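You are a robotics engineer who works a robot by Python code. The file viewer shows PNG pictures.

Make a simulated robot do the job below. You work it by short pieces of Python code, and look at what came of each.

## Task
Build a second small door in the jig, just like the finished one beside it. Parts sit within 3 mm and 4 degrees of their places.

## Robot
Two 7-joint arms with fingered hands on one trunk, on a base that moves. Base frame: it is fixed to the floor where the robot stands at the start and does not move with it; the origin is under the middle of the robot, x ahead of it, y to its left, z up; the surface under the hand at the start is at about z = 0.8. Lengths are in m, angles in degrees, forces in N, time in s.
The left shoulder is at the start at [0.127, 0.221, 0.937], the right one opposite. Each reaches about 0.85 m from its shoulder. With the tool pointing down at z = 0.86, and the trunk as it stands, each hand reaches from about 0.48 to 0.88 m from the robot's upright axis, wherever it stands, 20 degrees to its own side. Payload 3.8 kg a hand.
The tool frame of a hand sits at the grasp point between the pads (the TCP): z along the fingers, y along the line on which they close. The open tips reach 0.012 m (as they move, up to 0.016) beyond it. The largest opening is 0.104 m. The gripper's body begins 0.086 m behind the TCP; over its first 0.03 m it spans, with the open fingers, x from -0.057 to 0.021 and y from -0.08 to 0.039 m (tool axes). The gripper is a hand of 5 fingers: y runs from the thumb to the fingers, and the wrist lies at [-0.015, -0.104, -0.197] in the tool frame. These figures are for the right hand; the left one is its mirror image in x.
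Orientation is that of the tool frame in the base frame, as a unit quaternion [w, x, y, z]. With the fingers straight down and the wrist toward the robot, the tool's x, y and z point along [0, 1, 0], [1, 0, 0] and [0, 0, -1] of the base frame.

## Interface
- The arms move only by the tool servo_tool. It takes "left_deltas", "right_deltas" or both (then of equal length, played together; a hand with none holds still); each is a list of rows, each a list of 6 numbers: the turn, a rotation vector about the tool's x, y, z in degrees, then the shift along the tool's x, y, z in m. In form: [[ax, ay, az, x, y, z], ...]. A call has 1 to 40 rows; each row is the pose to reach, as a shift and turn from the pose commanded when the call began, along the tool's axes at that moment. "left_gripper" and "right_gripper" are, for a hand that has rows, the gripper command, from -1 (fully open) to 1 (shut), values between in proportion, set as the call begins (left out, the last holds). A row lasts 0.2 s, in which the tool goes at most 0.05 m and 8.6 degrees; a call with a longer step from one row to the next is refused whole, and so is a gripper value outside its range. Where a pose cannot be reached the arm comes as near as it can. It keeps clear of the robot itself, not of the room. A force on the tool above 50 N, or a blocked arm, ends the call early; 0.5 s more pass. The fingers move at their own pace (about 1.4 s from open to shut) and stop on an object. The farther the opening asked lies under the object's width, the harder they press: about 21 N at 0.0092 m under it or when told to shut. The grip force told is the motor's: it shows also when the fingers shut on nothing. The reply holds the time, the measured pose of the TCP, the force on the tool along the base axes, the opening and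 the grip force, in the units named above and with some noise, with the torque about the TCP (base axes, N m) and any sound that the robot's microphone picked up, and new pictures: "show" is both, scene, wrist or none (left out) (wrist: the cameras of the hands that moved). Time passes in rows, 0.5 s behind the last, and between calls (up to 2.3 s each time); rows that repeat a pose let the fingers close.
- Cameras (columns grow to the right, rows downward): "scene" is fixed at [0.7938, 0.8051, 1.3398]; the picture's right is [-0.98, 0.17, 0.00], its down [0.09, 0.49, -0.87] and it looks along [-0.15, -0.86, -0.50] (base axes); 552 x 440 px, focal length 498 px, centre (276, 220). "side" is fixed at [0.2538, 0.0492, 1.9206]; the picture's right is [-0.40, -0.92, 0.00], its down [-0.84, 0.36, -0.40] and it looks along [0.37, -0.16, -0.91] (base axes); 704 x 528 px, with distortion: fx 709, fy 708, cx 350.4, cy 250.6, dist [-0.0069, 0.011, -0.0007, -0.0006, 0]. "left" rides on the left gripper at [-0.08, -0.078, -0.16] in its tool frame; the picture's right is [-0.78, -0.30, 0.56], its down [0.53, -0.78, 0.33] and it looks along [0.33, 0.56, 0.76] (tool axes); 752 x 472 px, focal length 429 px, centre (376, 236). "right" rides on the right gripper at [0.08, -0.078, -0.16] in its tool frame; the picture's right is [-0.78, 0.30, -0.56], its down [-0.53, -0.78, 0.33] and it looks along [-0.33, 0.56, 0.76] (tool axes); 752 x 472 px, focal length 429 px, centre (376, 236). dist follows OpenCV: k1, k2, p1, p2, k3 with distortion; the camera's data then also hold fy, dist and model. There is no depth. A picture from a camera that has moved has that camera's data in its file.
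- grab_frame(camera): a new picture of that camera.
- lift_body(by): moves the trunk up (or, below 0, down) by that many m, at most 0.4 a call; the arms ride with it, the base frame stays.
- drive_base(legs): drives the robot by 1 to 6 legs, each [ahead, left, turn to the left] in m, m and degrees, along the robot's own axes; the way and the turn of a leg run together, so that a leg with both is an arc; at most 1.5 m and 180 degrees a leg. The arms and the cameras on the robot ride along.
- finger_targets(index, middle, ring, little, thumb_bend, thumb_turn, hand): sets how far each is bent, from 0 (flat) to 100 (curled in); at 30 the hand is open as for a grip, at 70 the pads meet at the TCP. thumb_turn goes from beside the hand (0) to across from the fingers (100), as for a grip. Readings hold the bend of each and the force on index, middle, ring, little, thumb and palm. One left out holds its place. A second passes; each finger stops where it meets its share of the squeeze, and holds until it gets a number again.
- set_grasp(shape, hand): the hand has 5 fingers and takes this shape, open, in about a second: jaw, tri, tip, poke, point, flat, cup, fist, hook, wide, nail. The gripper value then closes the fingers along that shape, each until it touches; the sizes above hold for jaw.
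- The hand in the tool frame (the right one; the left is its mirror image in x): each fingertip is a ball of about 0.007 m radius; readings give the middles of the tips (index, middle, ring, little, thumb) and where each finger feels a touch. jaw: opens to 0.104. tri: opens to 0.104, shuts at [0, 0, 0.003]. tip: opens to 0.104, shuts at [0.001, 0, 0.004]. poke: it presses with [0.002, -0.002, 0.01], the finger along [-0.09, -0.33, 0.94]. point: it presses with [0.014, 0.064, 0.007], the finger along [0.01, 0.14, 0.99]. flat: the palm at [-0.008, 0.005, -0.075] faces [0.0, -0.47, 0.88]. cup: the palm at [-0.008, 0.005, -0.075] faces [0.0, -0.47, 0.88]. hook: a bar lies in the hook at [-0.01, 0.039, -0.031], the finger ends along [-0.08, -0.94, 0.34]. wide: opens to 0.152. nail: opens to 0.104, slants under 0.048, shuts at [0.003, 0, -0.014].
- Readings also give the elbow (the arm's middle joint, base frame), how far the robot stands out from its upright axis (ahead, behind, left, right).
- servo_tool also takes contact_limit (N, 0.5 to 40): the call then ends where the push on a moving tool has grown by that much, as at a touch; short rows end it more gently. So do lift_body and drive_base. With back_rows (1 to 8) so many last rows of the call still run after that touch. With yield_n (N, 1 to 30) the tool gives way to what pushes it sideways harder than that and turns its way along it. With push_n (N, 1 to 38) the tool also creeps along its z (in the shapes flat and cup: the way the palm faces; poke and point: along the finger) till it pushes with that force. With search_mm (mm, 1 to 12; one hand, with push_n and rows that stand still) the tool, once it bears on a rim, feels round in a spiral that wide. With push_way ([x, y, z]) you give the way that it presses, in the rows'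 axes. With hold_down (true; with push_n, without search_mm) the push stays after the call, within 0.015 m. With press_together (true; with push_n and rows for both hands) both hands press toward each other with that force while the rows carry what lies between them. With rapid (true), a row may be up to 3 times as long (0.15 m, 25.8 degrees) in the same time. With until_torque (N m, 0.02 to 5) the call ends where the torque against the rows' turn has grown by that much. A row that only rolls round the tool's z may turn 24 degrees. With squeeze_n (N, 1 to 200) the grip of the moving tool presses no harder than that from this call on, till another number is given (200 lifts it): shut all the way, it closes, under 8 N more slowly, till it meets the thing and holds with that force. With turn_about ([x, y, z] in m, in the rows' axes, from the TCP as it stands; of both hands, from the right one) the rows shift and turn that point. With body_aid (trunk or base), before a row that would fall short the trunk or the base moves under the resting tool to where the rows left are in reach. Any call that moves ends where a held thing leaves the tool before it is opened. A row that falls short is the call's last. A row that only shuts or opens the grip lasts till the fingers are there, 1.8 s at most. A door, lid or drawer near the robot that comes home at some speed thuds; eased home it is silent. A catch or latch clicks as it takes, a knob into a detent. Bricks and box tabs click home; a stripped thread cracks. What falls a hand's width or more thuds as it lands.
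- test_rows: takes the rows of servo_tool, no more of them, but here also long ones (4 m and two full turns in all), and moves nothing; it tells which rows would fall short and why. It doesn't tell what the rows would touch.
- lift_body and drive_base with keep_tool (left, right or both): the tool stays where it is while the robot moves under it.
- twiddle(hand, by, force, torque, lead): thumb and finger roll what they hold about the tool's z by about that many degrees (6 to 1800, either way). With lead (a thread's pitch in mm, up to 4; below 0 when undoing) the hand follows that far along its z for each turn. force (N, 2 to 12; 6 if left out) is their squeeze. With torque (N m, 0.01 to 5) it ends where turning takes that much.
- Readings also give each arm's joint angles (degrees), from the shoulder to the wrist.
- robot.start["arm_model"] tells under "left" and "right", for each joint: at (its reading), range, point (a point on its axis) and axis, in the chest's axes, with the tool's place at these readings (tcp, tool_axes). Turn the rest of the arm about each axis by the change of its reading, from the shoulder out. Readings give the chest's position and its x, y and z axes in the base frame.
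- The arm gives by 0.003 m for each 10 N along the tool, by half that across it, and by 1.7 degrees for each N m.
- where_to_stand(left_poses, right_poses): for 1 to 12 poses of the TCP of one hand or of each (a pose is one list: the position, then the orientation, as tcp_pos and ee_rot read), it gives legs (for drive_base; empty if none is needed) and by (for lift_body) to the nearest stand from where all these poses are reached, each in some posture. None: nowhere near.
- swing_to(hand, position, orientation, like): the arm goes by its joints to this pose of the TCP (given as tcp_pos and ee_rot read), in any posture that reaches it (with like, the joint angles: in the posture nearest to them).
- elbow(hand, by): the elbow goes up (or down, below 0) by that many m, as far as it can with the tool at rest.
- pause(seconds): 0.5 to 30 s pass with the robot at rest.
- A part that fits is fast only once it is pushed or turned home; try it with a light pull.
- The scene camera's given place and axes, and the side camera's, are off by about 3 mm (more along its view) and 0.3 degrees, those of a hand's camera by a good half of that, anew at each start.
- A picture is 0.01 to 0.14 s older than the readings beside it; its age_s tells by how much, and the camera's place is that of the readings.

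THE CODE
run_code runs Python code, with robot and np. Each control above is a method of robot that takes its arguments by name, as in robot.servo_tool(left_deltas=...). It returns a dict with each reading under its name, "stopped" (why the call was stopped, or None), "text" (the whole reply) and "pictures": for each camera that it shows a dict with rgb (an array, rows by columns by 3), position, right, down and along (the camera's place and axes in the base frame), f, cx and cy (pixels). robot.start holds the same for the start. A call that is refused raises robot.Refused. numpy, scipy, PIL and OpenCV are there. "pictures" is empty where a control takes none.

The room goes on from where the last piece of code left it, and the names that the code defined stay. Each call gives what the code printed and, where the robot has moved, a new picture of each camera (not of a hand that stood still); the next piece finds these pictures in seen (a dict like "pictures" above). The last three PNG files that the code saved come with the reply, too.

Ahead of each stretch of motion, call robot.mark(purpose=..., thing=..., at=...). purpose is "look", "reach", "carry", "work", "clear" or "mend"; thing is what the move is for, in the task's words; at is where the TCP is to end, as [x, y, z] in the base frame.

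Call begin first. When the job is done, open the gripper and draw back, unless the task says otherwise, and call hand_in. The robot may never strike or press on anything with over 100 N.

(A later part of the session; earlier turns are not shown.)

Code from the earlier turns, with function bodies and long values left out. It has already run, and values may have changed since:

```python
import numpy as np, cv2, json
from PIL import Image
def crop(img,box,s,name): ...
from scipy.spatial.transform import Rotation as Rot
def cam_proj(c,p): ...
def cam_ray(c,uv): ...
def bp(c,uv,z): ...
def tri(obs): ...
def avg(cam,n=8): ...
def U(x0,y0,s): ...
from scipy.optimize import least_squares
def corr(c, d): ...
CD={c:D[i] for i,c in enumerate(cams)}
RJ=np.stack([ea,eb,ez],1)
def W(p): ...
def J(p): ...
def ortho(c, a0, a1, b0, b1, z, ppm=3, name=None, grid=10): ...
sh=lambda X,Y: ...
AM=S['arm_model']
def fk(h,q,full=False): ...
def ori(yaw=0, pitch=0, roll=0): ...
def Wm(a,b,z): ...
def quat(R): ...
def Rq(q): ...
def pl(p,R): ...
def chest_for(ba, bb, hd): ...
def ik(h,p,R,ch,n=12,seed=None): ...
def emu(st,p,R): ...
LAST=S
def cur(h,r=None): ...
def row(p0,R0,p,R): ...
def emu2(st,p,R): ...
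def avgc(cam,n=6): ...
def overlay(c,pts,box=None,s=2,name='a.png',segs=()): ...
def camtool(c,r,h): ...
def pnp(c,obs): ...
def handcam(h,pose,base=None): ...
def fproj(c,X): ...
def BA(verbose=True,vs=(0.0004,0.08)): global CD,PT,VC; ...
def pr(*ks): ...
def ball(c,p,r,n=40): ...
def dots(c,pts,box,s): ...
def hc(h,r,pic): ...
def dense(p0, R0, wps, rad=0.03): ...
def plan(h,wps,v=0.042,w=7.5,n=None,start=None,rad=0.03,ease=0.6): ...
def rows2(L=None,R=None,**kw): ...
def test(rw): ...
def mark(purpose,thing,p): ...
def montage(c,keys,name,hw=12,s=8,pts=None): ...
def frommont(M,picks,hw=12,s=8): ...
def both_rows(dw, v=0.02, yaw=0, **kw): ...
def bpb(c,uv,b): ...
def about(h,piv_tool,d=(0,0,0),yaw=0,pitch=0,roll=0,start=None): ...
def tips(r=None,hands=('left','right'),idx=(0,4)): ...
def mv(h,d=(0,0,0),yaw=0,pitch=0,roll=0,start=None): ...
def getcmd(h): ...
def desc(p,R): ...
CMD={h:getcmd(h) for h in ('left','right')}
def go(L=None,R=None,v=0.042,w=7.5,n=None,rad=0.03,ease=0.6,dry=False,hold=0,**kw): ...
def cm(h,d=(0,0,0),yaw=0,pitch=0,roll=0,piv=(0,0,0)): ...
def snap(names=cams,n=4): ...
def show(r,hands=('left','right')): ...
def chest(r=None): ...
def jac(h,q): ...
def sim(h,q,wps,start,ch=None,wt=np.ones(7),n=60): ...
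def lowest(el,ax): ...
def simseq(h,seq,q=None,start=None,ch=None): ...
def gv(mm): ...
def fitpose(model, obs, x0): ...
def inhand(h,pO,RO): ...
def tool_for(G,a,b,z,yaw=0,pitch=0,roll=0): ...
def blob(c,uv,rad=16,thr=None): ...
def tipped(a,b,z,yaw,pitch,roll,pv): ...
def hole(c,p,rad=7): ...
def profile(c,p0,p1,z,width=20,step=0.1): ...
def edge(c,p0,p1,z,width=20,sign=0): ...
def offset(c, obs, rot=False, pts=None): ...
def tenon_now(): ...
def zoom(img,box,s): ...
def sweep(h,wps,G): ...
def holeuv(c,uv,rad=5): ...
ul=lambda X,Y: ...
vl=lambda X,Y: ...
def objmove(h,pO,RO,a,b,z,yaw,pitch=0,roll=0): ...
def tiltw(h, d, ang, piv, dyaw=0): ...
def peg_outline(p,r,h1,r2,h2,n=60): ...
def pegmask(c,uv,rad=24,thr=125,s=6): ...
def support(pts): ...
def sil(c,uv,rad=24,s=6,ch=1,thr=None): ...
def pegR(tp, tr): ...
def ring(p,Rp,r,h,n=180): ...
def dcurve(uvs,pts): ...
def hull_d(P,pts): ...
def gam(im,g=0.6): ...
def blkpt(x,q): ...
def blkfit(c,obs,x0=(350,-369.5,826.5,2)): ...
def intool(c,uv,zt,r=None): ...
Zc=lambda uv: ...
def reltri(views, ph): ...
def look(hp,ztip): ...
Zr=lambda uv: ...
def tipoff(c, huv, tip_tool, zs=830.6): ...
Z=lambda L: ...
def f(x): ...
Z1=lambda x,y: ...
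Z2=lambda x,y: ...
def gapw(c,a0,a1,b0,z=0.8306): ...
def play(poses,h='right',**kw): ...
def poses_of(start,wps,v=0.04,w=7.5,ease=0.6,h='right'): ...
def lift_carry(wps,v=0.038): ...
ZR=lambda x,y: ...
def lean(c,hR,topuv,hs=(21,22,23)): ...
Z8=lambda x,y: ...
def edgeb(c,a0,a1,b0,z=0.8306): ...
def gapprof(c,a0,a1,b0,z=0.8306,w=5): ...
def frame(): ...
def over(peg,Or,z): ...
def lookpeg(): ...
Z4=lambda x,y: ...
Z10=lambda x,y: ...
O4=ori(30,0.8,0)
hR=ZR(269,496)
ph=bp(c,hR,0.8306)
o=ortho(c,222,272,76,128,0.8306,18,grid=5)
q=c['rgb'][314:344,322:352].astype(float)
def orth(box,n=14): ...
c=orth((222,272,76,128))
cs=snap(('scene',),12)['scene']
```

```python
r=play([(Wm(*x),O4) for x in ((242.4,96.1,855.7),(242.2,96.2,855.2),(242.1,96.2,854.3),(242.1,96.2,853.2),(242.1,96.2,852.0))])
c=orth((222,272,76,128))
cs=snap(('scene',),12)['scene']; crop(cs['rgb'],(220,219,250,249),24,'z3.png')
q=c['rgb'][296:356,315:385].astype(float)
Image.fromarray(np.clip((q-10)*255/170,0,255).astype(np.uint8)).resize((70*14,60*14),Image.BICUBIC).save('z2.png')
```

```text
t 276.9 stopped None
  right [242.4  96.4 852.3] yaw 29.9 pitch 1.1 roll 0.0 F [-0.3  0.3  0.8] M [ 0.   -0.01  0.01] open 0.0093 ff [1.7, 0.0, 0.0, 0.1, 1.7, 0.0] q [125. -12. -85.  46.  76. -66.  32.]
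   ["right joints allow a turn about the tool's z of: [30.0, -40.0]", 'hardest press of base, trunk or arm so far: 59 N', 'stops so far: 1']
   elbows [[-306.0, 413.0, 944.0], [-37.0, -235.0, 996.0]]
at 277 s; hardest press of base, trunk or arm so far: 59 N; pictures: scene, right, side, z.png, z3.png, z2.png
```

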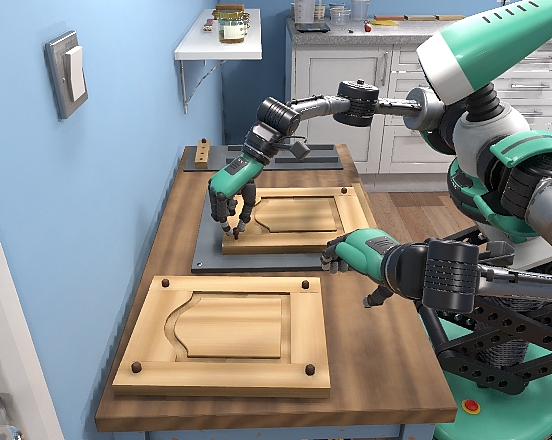

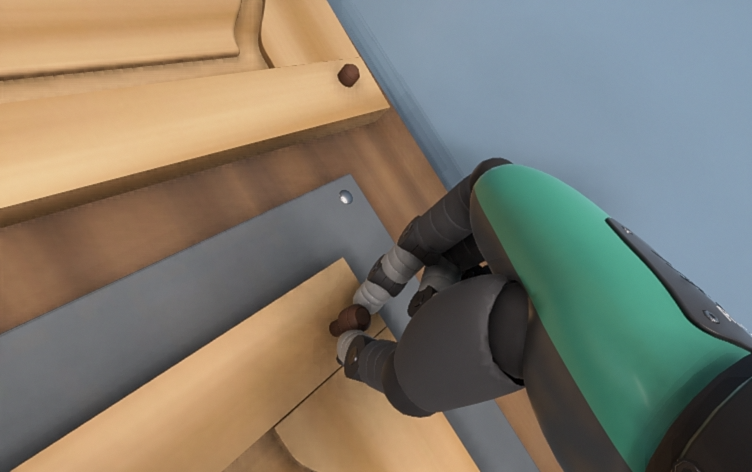

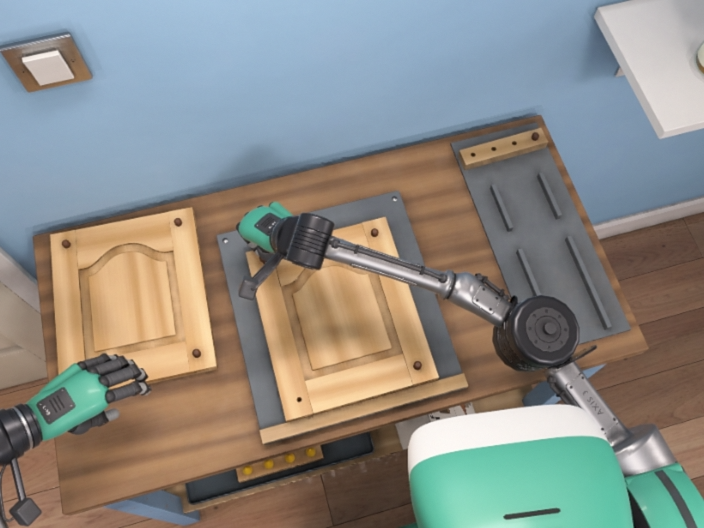

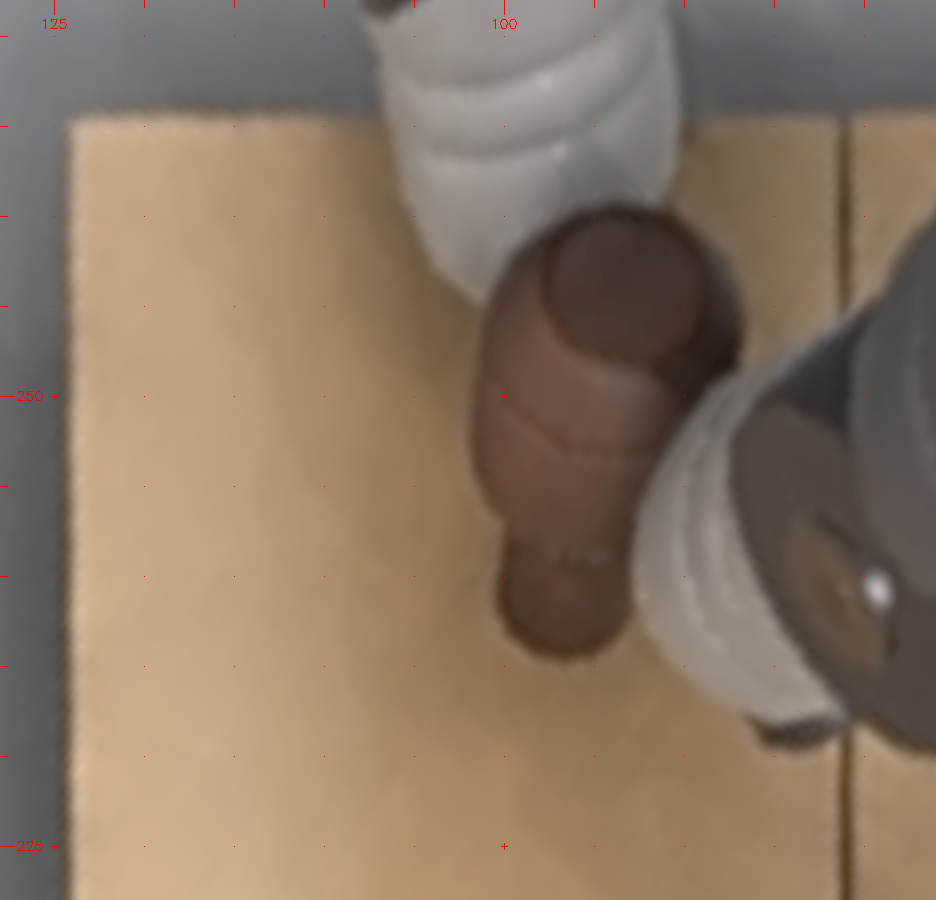

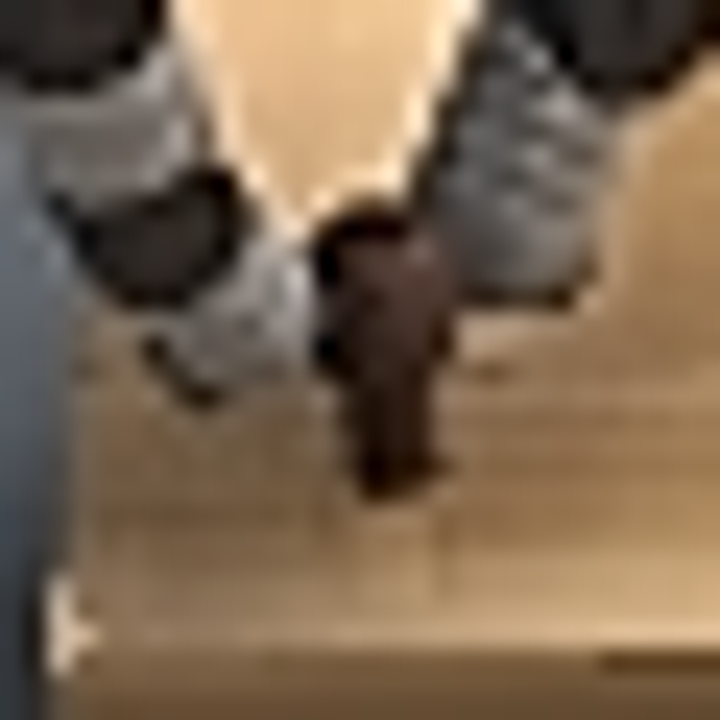

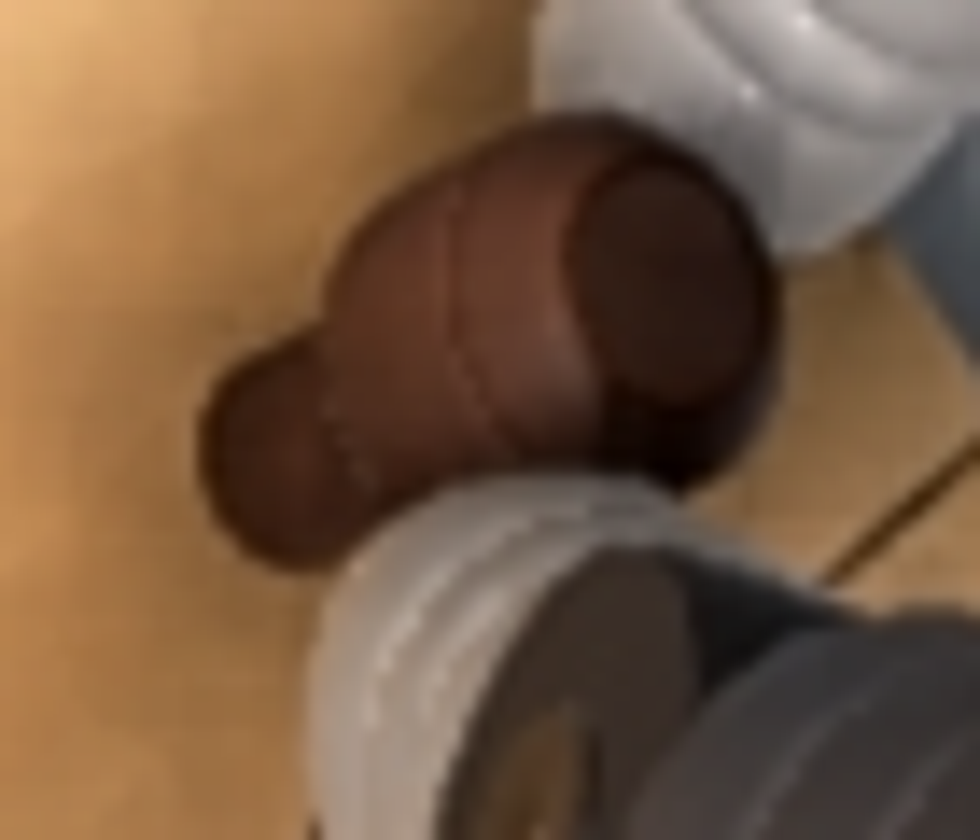

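```python
r=play([(Wm(*x),O4) for x in ((242.1,95.9,850.6),(242.1,95.7,848.8))])
c=hc('right',LAST,avgc('right',8)); o=ortho(c,222,272,76,128,0.8306,18,grid=5); Image.fromarray(gam(o,0.7)).save('z2.png')
top=np.array([239.6,97.0,0]); THB=np.array([0.3,-16.6,0]); tg=top-RJ.T@O4@THB; p0=J(CMD['right'][0])*1000
ps=[(Wm(p0[0],p0[1],852),O4),(Wm(p0[0],p0[1],863),O4),(Wm(p0[0]*0.6+tg[0]*0.4,p0[1]*0.6+tg[1]*0.4,869),O4),(Wm(p0[0]*0.15+tg[0]*0.85,p0[1]*0.15+tg[1]*0.85,869),O4),(Wm(tg[0],tg[1],868),O4)]
mark('reach','third peg',ps[-1][0])
r=play(ps,right_gripper=gv(16)); tips(hands=('right',)); print(LAST['right_fingertips'][4])
c=hc('right',LAST,avgc('right',10)); crop(gam(c['rgb'],0.75),(290,270,410,390),8,'z.png')
cs=snap(('scene',),12)['scene']; crop(cs['rgb'],(220,216,250,246),24,'z3.png')
```

```text
t 277.8 stopped None
  right [242.4  95.4 849.6] yaw 29.9 pitch 1.1 roll 0.0 F [-0.3  0.3  2.6] M [0.02 0.03 0.  ] open 0.0093 ff [1.7, 0.0, 0.0, 0.1, 1.7, 0.0] q [125. -12. -85.  47.  76. -66.  32.]
   ["right joints allow a turn about the tool's z of: [30.0, -40.0]", 'hardest press of base, trunk or arm so far: 59 N', 'stops so far: 1']
   elbows [[-306.0, 413.0, 944.0], [-34.0, -235.0, 992.0]]
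t 279.2 stopped None
  right [254.3 105.7 868.5] yaw 29.9 pitch 0.7 roll 0.2 F [ 0.1 -0.1  0.7] M [-0.    0.02  0.  ] open 0.016 ff [0.1, 0.0, 0.1, 0.0, 0.0, 0.1] q [126. -19. -82.  34.  78. -67.  25.]
   ["right joints allow a turn about the tool's z of: [10.0, -20.0]", 'hardest press of base, trunk or arm so far: 59 N', 'stops so far: 1']
   elbows [[-306.0, 413.0, 944.0], [-52.0, -200.0, 997.0]]
    right 0 tip [267.1 113.6 864.2] touch None bend 63.0
    right 4 tip [240.5  97.5 866.1] touch None bend 64.0
[-0.0002, -0.0161, 0.0022]
at 279 s; hardest press of base, trunk or arm so far: 59 N; pictures: scene, right, side, z2.png, z.png, z3.png
```

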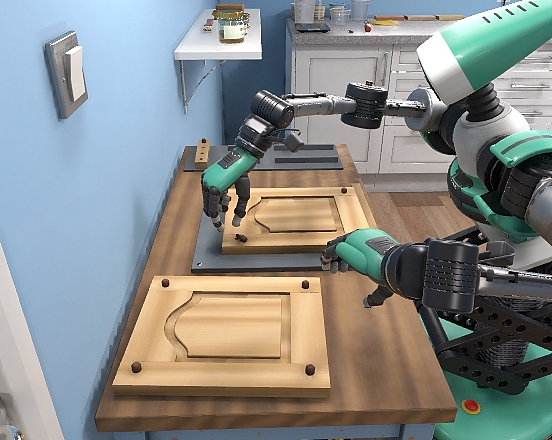

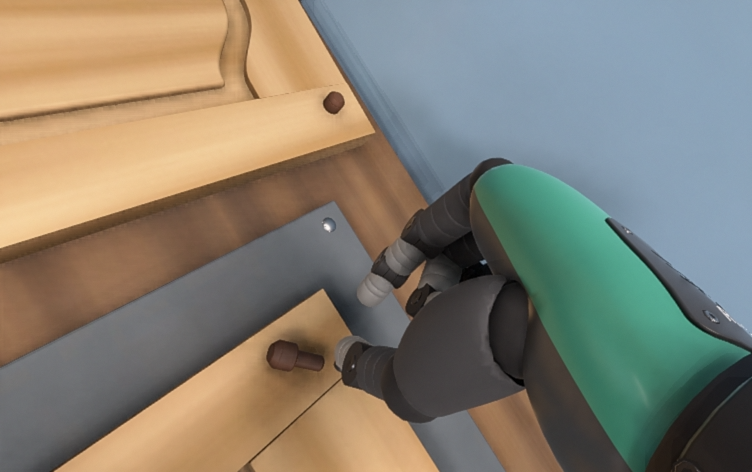

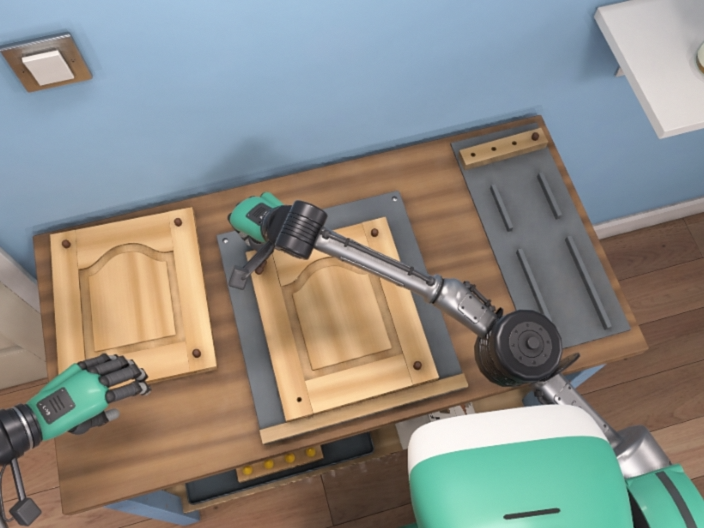

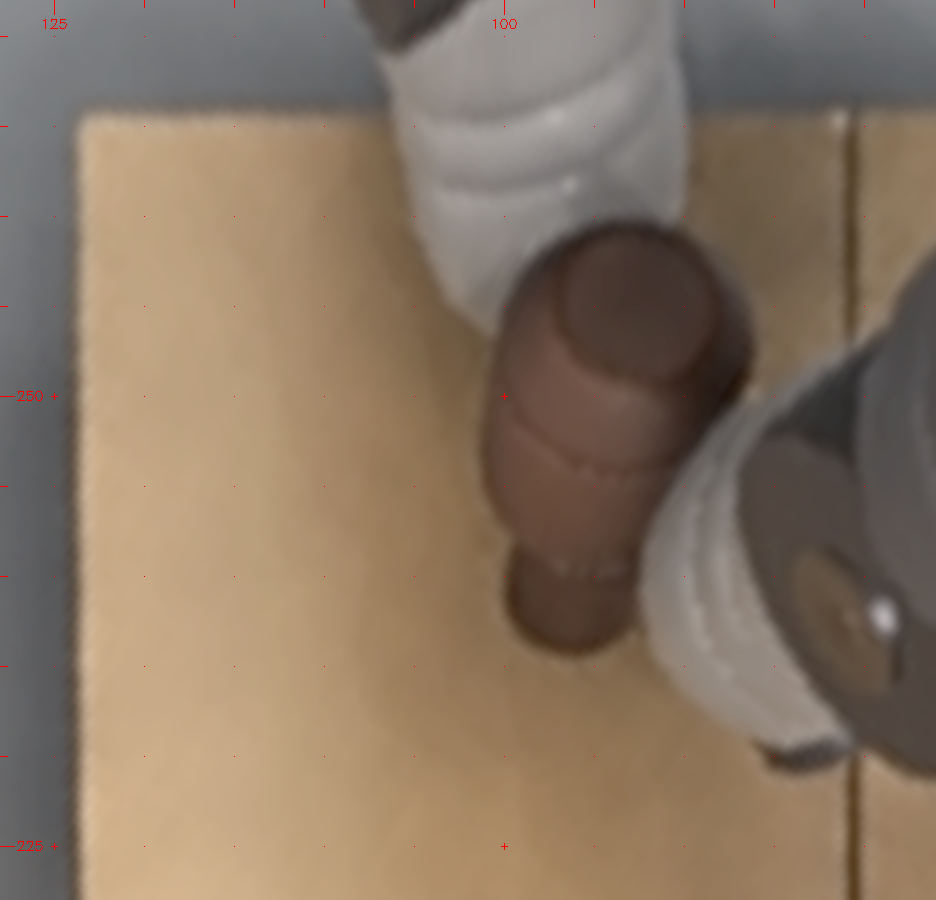

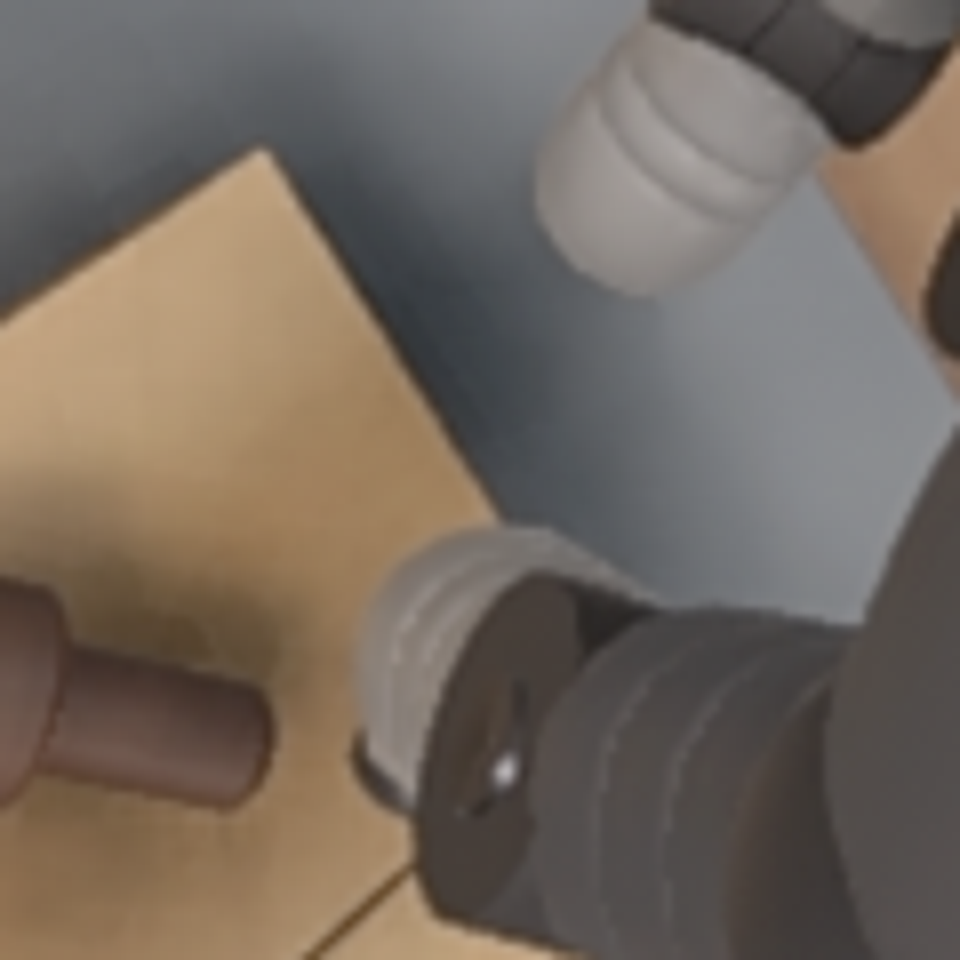

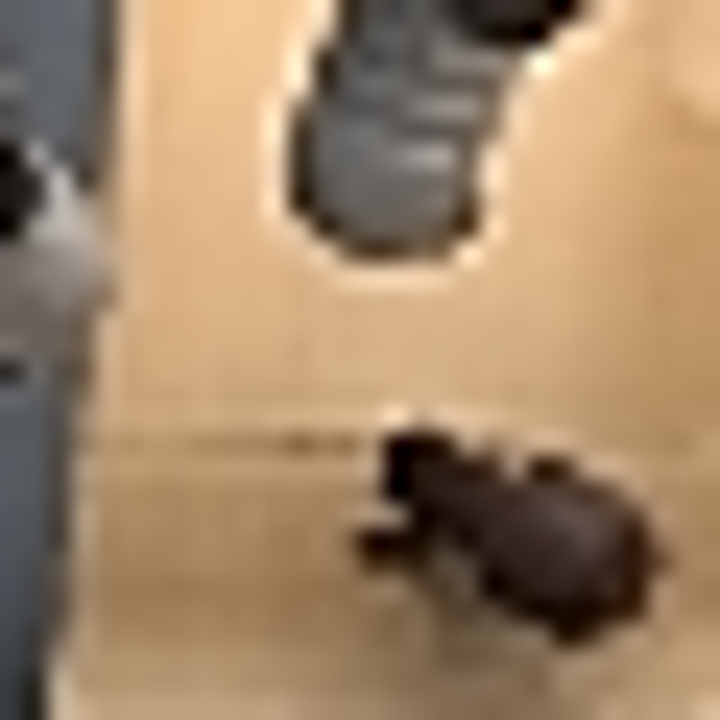

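```python
c=hc('right',LAST,avgc('right',16)); cl=hc('left',LAST,avgc('left',12)); SS=snap(('scene','side'),12)
crop(gam(c['rgb'],0.7),(255,325,335,385),12,'z.png')
Image.fromarray(gam(ortho(c,200,272,70,130,0.8371,14,grid=5),0.7)).save('z2.png')
crop(gam(cl['rgb'],0.8),(330,160,410,230),12,'z3.png')
print(J(c['position'])*1000)
```

```text
[ 145.4823  134.9176 1029.448 ]
at 279 s; hardest press of base, trunk or arm so far: 59 N; pictures: z.png, z2.png, z3.png
```

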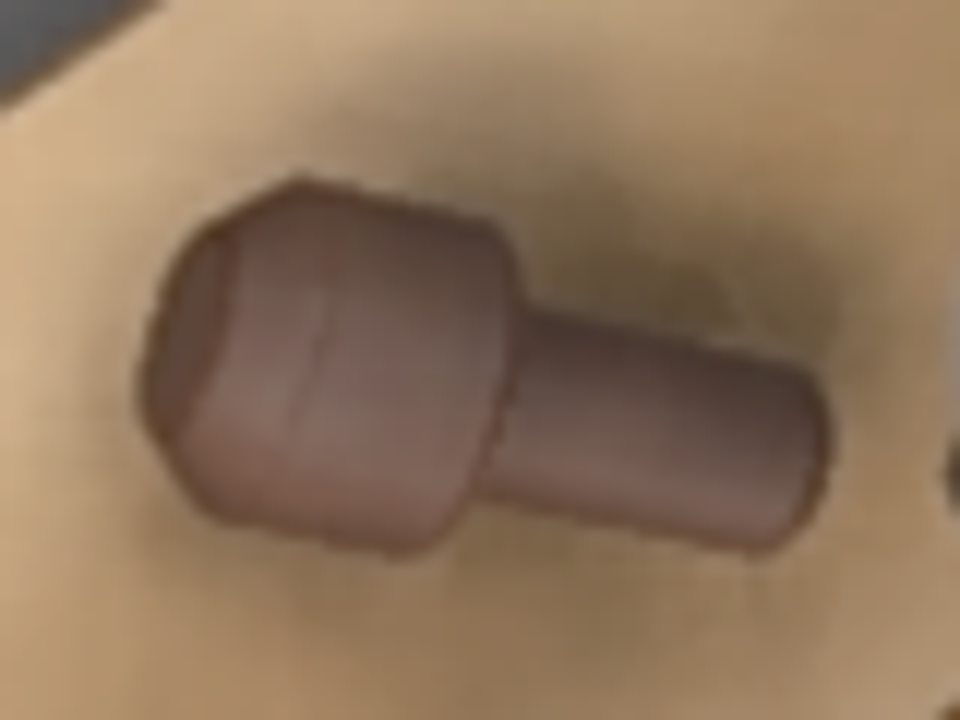

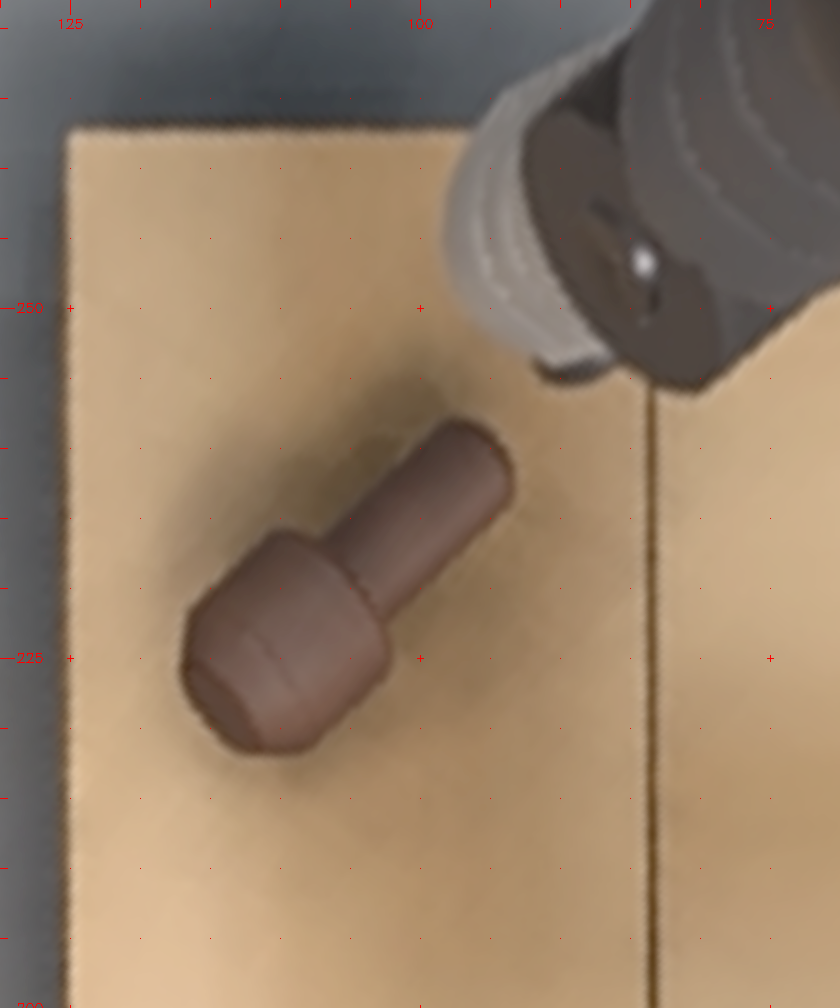

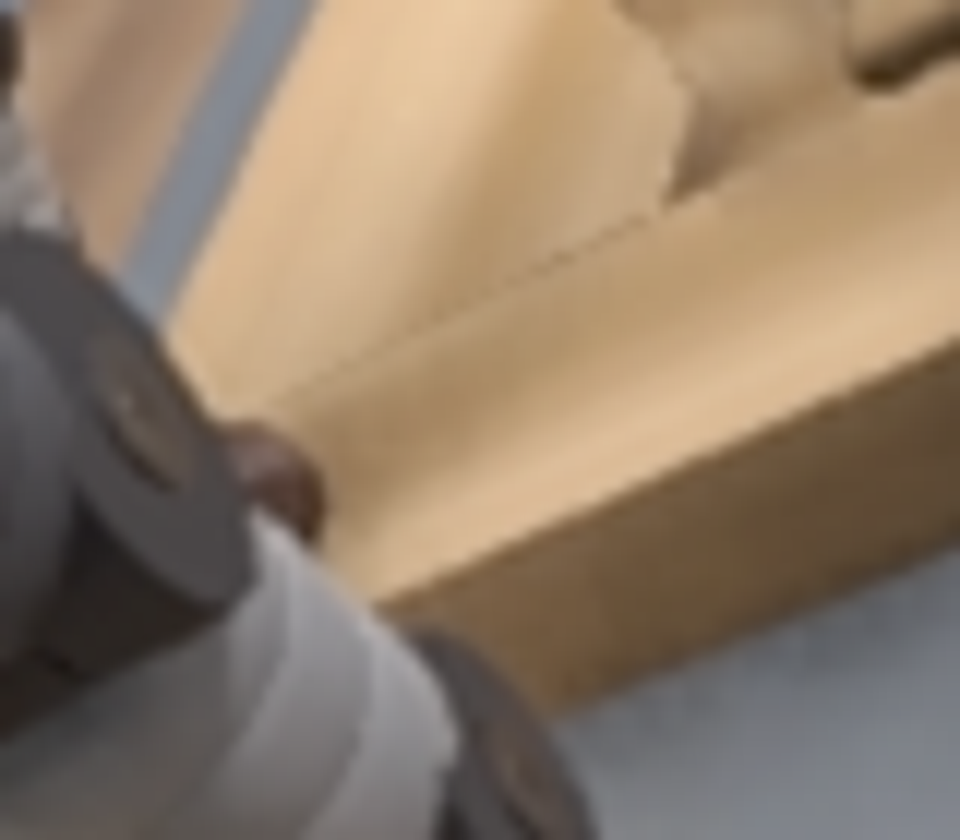

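```python
def contour(c,uv,rad,thr,ch=1,s=6):
    x0,y0=int(uv[0])-rad,int(uv[1])-rad
    q=c['rgb'][y0:y0+2*rad,x0:x0+2*rad].astype(np.float32); big=cv2.resize(q,None,fx=s,fy=s,interpolation=cv2.INTER_CUBIC)
    k=(big[...,1]-big[...,2])/(big[...,0]+5)
    m=(k<thr).astype(np.uint8); m=cv2.morphologyEx(m,cv2.MORPH_OPEN,np.ones((9,9),np.uint8))
    n,lab,st,ce=cv2.connectedComponentsWithStats(m); i=lab[rad*s,rad*s]
    cnt=max(cv2.findContours((lab==i).astype(np.uint8),0,1)[0],key=len)[:,0]; return (cnt+0.5)/s+[x0,y0]
Z12=lambda L:np.array(L)/12+[255,325]
head=Z12([(300,173),(400,195),(485,217),(515,260),(465,510),(440,540),(405,558),(300,540),(215,520),(175,480),(140,410),(140,350),(165,275),(205,225)])
shank=Z12([(560,312),(680,337),(790,362),(825,400),(833,450),(810,520),(760,556),(640,530),(510,502)])
topc=Z12([(240,260),(225,340),(195,410)]); edgec=Z12([(330,300),(315,365),(295,420)])
def axR(hd,el):
    u=RJ@np.array([np.cos(np.radians(hd))*np.cos(np.radians(el)),np.sin(np.radians(hd))*np.cos(np.radians(el)),np.sin(np.radians(el))])  # head -> end
    z=-u; x=np.cross([0,0,1],z); x/=np.linalg.norm(x); return np.stack([x,np.cross(z,x),z],1)
def f(x,z):
    p=Wm(x[0],x[1],z); Rp=axR(x[2],x[3]); rh,h1,r2,h2,rs,L=x[4:]
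    r0,r1,r2_,s0,s1=[cam_proj(c,ring(p,Rp,r,h,120)) for r,h in((rh,0),(rh,h1),(r2,h2),(rs,0),(rs,-L))]
    return np.r_[hull_d(np.r_[r0,r1,r2_],head),hull_d(np.r_[s0,s1],shank),dcurve(r2_,topc),0.7*dcurve(r1,edgec)]
x0=np.array([228.5,107,-45,0,6.5,7.5,3.65,11,3.7,16])
s=least_squares(f,x0,args=(837.1,),diff_step=None,x_scale=1,jac=lambda x,z:np.stack([(f(x+d,z)-f(x-d,z))/0.2 for d in np.eye(10)*0.1],1)); print(np.round(s.x,2),np.round(np.abs(s.fun).max(),2))
LY=s.x
# reference: stile corner in this picture
print('corner',np.round(J(bp(c,Z8(262,145),0.8306))*1000,1))
print(desc(*CMD['left']),LAST['left_joint angles'],np.array(AM['left']['range']).tolist())
```

```text
[228.6  106.82 -45.61  -3.39   6.51   8.01   3.97  10.63   3.72  15.6 ] 0.38
corner [266.5 124.9 830.6]
[ 50. 335. 902.] yaw -68.00 pitch 25.00 roll 0.00 [119.9, 95.8, -79.0, 84.3, 147.8, -89.0, -70.8] [[-66.0, 170.0], [-23.0, 147.0], [-147.0, 147.0], [2.0, 144.0], [-164.0, 164.0], [-115.0, 115.0], [-172.0, 172.0]]
at 279 s; hardest press of base, trunk or arm so far: 59 N; pictures: none, as the robot has not moved
```

```python
def axes(R): return 'x %s y %s z %s'%tuple(np.round(RJ.T@R[:,i],2) for i in range(3))
for r1 in (-45,-52):
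  for y2 in (-40,-64,-20,10):
    OP=ori(44.4,0,r1); OI=ori(y2,0,90+r1)
    print('--',r1,y2)
    simseq('left',[('hover',[(Wm(140,220,900),ori(-10,10,-25),0.05),(Wm(218,116,868),OP)]),('pick',[(Wm(225,109,841),OP)]),('ins',[(Wm(225,109,865),OP,0.02),(Wm(238,96,868),OI)]),('dn',[(Wm(238,96,846),OI)])])
print(axes(OP),axes(OI))
```

```text
-- -45 -40
hover    [112.  72. -77. 123.  49. -67. 118.] elbow [-184.  386.  940.] lowest 875 at a=-312 b=413 margin 16 err 0.0
pick     [109.  70. -79. 122.  45. -65. 121.] elbow [-177.  383.  933.] lowest 872 at a=-177 b=383 margin 21 err 0.0
ins      [128.  53. -92. 113.  50. -71.  11.] elbow [-111.  334.  985.] lowest 873 at a=-176 b=383 margin 22 err 0.0
dn       [126.  54. -94. 114.  47. -70.  13.] elbow [-111.  335.  977.] lowest 914 at a=-111 b=335 margin 30 err 0.0
-- -45 -64
hover    [112.  72. -77. 123.  49. -67. 118.] elbow [-184.  386.  940.] lowest 875 at a=-312 b=413 margin 16 err 0.0
pick     [109.  70. -79. 122.  45. -65. 121.] elbow [-177.  383.  933.] lowest 872 at a=-177 b=383 margin 21 err 0.0
ins      [126.  64. -90. 113.  67. -51. -19.] elbow [-151.  367.  969.] lowest 873 at a=-176 b=383 margin 22 err 0.0
dn       [124.  64. -91. 114.  64. -49. -17.] elbow [-152.  368.  963.] lowest 901 at a=-152 b=368 margin 30 err 0.0
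-- -45 -20
hover    [112.  72. -77. 123.  49. -67. 118.] elbow [-184.  386.  940.] lowest 875 at a=-312 b=413 margin 16 err 0.0
pick     [109.  70. -79. 122.  45. -65. 121.] elbow [-177.  383.  933.] lowest 872 at a=-177 b=383 margin 21 err 0.0
ins      [131.  42. -96. 105.  47. -88.  28.] elbow [ -76.  291. 1001.] lowest 873 at a=-176 b=383 margin 22 err 0.0
dn       [129.  42. -97. 106.  45. -87.  30.] elbow [-75. 292. 993.] lowest 929 at a=-75 b=292 margin 27 err 0.0
-- -45 10
hover    [112.  72. -77. 123.  49. -67. 118.] elbow [-184.  386.  940.] lowest 875 at a=-312 b=413 margin 16 err 0.0
pick     [109.  70. -79. 122.  45. -65. 121.] elbow [-177.  383.  933.] lowest 872 at a=-177 b=383 margin 21 err 0.0
ins      [ 131.   25. -100.   84.   52. -107.   44.] elbow [ -39.  215. 1014.] lowest 873 at a=-176 b=383 margin 8 err 0.0
dn       [ 129.   25. -101.   85.   51. -106.   46.] elbow [ -37.  216. 1004.] lowest 938 at a=-37 b=216 margin 8 err 0.0
-- -52 -40
hover    [110.  75. -78. 125.  44. -59. 125.] elbow [-201.  393.  936.] lowest 874 at a=-201 b=393 margin 16 err 0.0
pick     [107.  73. -80. 124.  39. -58. 128.] elbow [-193.  390.  929.] lowest 870 at a=-193 b=390 margin 19 err 0.0
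ins      [128.  54. -90. 110.  58. -70.   9.] elbow [-113.  336.  984.] lowest 871 at a=-192 b=390 margin 20 err 0.0
dn       [126.  54. -91. 111.  55. -68.  11.] elbow [-114.  338.  977.] lowest 913 at a=-114 b=338 margin 33 err 0.0
-- -52 -64
hover    [110.  75. -78. 125.  44. -59. 125.] elbow [-201.  393.  936.] lowest 874 at a=-201 b=393 margin 16 err 0.0
pick     [107.  73. -80. 124.  39. -58. 128.] elbow [-193.  390.  929.] lowest 870 at a=-193 b=390 margin 19 err 0.0
ins      [126.  62. -88. 109.  77. -54. -23.] elbow [-144.  362.  971.] lowest 872 at a=-192 b=390 margin 20 err 0.0
dn       [124.  62. -89. 110.  74. -51. -22.] elbow [-145.  364.  964.] lowest 901 at a=-145 b=364 margin 34 err 0.0
-- -52 -20
hover    [110.  75. -78. 125.  44. -59. 125.] elbow [-201.  393.  936.] lowest 874 at a=-201 b=393 margin 16 err 0.0
pick     [107.  73. -80. 124.  39. -58. 128.] elbow [-193.  390.  929.] lowest 870 at a=-193 b=390 margin 19 err 0.0
ins      [130.  44. -93. 104.  53. -85.  28.] elbow [-82. 299. 998.] lowest 871 at a=-192 b=390 margin 20 err 0.0
dn       [128.  44. -94. 105.  50. -84.  29.] elbow [-81. 301. 990.] lowest 926 at a=-81 b=301 margin 30 err 0.0
-- -52 10
hover    [110.  75. -78. 125.  44. -59. 125.] elbow [-201.  393.  936.] lowest 874 at a=-201 b=393 margin 16 err 0.0
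pick     [107.  73. -80. 124.  39. -58. 128.] elbow [-193.  390.  929.] lowest 870 at a=-193 b=390 margin 19 err 0.0
ins      [ 131.   29.  -97.   86.   54. -105.   47.] elbow [ -45.  231. 1012.] lowest 871 at a=-192 b=390 margin 10 err 0.0
dn       [ 129.   29.  -98.   88.   53. -104.   49.] elbow [ -43.  233. 1003.] lowest 938 at a=-43 b=233 margin 10 err 0.0
x [-0.43  0.44 -0.79] y [0.71 0.7  0.  ] z [ 0.55 -0.56 -0.62] x [-0.14  0.78  0.62] y [0.98 0.17 0.  ] z [-0.11  0.61 -0.79]
at 279 s; hardest press of base, trunk or arm so far: 59 N; pictures: none, as the robot has not moved
```

```python
for pos,y in (((300,-150,885),20),((290,-130,885),30),((260,-130,885),30),((320,-120,885),25)):
    cc=corr(handcam('right',(Wm(*pos),ori(y,0.8,0)),c),CD['right']); print(pos,y,np.round(J(cc['position'])*1000),np.round(cam_proj(cc,Wm(238.5,96.5,831))[0]),np.round(cam_proj(cc,Wm(225,109,837))[0]))
u=np.array([np.cos(np.radians(-45.6)),np.sin(np.radians(-45.6)),0])
OP=Rot.from_rotvec(RJ@u*np.radians(-2)).as_matrix()@ori(44.4,0,-52); print(axes(OP))
PM=np.array([265.3-40.7,124.0-15.2]); print(PM)
ballc=np.array([-0.3,0,3.4])/1000
def pickpose(pm,z): return Wm(pm[0],pm[1],z)-OP@ballc
Lw=[(Wm(140,230,905),ori(-12,10,-25),0.06),(pickpose(PM+[-9,9],878),OP,0.015),(pickpose(PM,858),OP)]
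Rw=[(Wm(254,100,885),O4,0.012),(Wm(300,-150,888),ori(20,0.8,0))]
simseq('left',[('hover',Lw)]); simseq('right',[('aside',Rw)]); go(L=Lw,R=Rw,dry=True)
```

```text
(300, -150, 885) 20 [ 197. -102. 1046.] [-211.  -26.] [-302.  -65.]
(290, -130, 885) 30 [ 181. -101. 1046.] [-32. -16.] [-89. -51.]
(260, -130, 885) 30 [ 151. -101. 1046.] [ 43. -17.] [ -4. -49.]
(320, -120, 885) 25 [ 214.  -81. 1046.] [-165.   25.] [-248.  -11.]
x [-0.45  0.42 -0.79] y [ 0.71  0.7  -0.03] z [ 0.54 -0.58 -0.62]
[224.6 108.8]
hover    [110.  74. -79. 124.  45. -59. 126.] elbow [-194.  391.  935.] lowest 874 at a=-194 b=391 margin 16 err 0.0
aside    [125.  23. -82.  68.  78. -71.  27.] elbow [ -34. -410.  995.] lowest 928 at a=-34 b=-410 margin 4 err 0.0
every row is in reach [22, 22]
at 279 s; hardest press of base, trunk or arm so far: 59 N; pictures: scene, side
```

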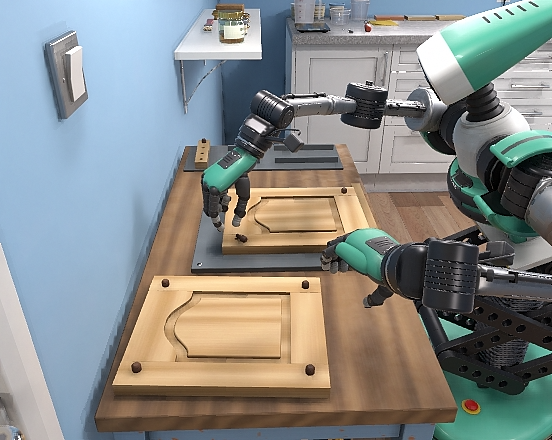

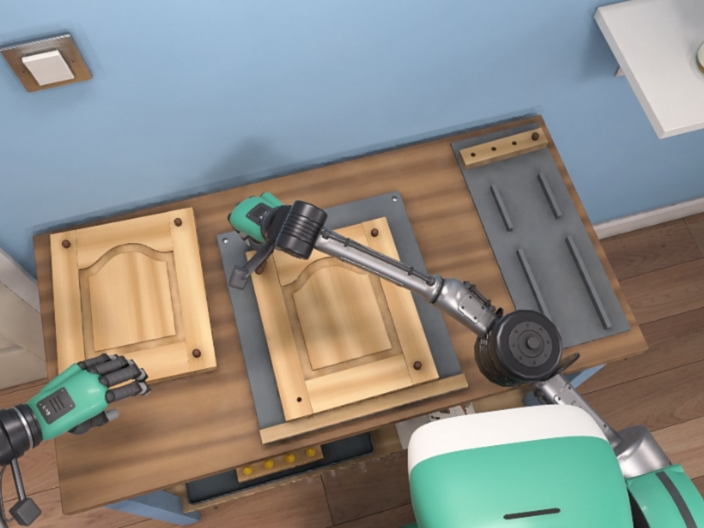

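```python
for pos,y,pt_,rl in (((300,-100,885),70,15,0),((320,-110,885),70,20,0),((300,-110,885),60,20,10),((280,-110,885),55,20,15),((320,-100,885),80,20,0),((300,-110,885),45,15,20),((290,-120,885),40,10,25)):
    Oo=ori(y,pt_,rl); cc=corr(handcam('right',(Wm(*pos),Oo),c),CD['right']); print(pos,y,pt_,rl,'cam',np.round(J(cc['position'])*1000),np.round(cam_proj(cc,Wm(238.5,96.5,831))[0]),np.round(cam_proj(cc,Wm(225,109,837))[0]),'wrist',np.round(J(Wm(*pos)+Oo@np.array([-0.015,-0.104,-0.197]))*1000))
    simseq('right',[('aside',[(Wm(254,100,885),O4,0.012),(Wm(*pos),Oo)])])
```

```text
(300, -100, 885) 70 15 0 cam [ 185. -183. 1021.] [217.  79.] [202.  52.] wrist [ 262. -247. 1048.]
aside    [113.  16. -62.  51. 103. -69. -40.] elbow [ -21. -381.  945.] lowest 872 at a=-21 b=-381 margin 4 err 0.0
(320, -110, 885) 70 20 0 cam [ 201. -203. 1010.] [179.  75.] [164.  49.] wrist [ 278. -270. 1035.]
aside    [112.  15. -59.  45. 106. -68. -47.] elbow [ -20. -376.  940.] lowest 866 at a=-20 b=-377 margin 4 err 0.0
(300, -110, 885) 60 20 10 cam [ 186. -193. 1022.] [156. 114.] [135.  92.] wrist [ 253. -273. 1030.]
aside    [109.  22. -61.  58. 104. -62. -26.] elbow [ -29. -411.  926.] lowest 854 at a=-29 b=-411 margin 4 err 0.0
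(280, -110, 885) 55 20 15 cam [ 169. -189. 1027.] [164. 137.] [141. 118.] wrist [ 229. -276. 1026.]
aside    [107.  28. -62.  68. 103. -59. -14.] elbow [ -39. -437.  919.] lowest 847 at a=-39 b=-437 margin 4 err 0.0
(320, -100, 885) 80 20 0 cam [ 219. -213. 1010.] [227.  98.] [217.  74.] wrist [ 306. -265. 1035.]
aside    [119.   0. -56.  13. 110. -80. -68.] elbow [ -19. -301.  980.] lowest 878 at a=-16 b=-343 margin 4 err 1.9
(300, -110, 885) 45 15 20 cam [ 197. -172. 1040.] [ 94. 150.] [ 64. 134.] wrist [ 242. -267. 1033.]
aside    [110.  24. -64.  62.  99. -60.  -3.] elbow [ -31. -420.  931.] lowest 860 at a=-31 b=-420 margin 4 err 0.0
(290, -120, 885) 40 10 25 cam [ 203. -179. 1051.] [102. 154.] [ 71. 141.] wrist [ 242. -275. 1038.]
aside    [111.  25. -64.  62.  99. -64.   3.] elbow [ -33. -424.  934.] lowest 862 at a=-33 b=-424 margin 4 err 0.0
at 279 s; hardest press of base, trunk or arm so far: 59 N; pictures: none, as the robot has not moved
```

```python
print(Lw, desc(*CMD['left']), desc(*CMD['right']), PM, desc(Wm(0,0,0),OP))
```

```text
[(array([0.6508, 0.1378, 0.905 ]), array([[ 0.31  ,  0.9505,  0.0208],
       [ 0.8517, -0.2679, -0.4505],
       [-0.4226,  0.1574, -0.8925]]), 0.06), (array([0.7084, 0.0185, 0.8799]), array([[-0.3875,  0.8044,  0.4503],
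       [ 0.4792,  0.5931, -0.647 ],
       [-0.7875, -0.0349, -0.6153]]), 0.015), (array([0.716 , 0.0084, 0.8599]), array([[-0.3875,  0.8044,  0.4503],
       [ 0.4792,  0.5931, -0.647 ],
       [-0.7875, -0.0349, -0.6153]]))] [ 50. 335. 902.] yaw -68.00 pitch 25.00 roll 0.00 [254.1 105.  868. ] yaw 30.00 pitch 0.80 roll 0.00 [224.6 108.8] [0. 0. 0.] yaw 46.96 pitch -3.25 roll -51.96
at 279 s; hardest press of base, trunk or arm so far: 59 N; pictures: none, as the robot has not moved
```

```python
S=snap(('side','scene','right'),8)
Image.fromarray(S['side']['rgb']).resize((1408,1056),Image.BICUBIC).save('z.png')
Image.fromarray(S['scene']['rgb']).resize((1104,880),Image.BICUBIC).save('z2.png')
Image.fromarray(gam(S['right']['rgb'],0.8)).resize((1504,944),Image.BICUBIC).save('z3.png')
```

```text
at 279 s; hardest press of base, trunk or arm so far: 59 N; pictures: z.png, z2.png, z3.png
```

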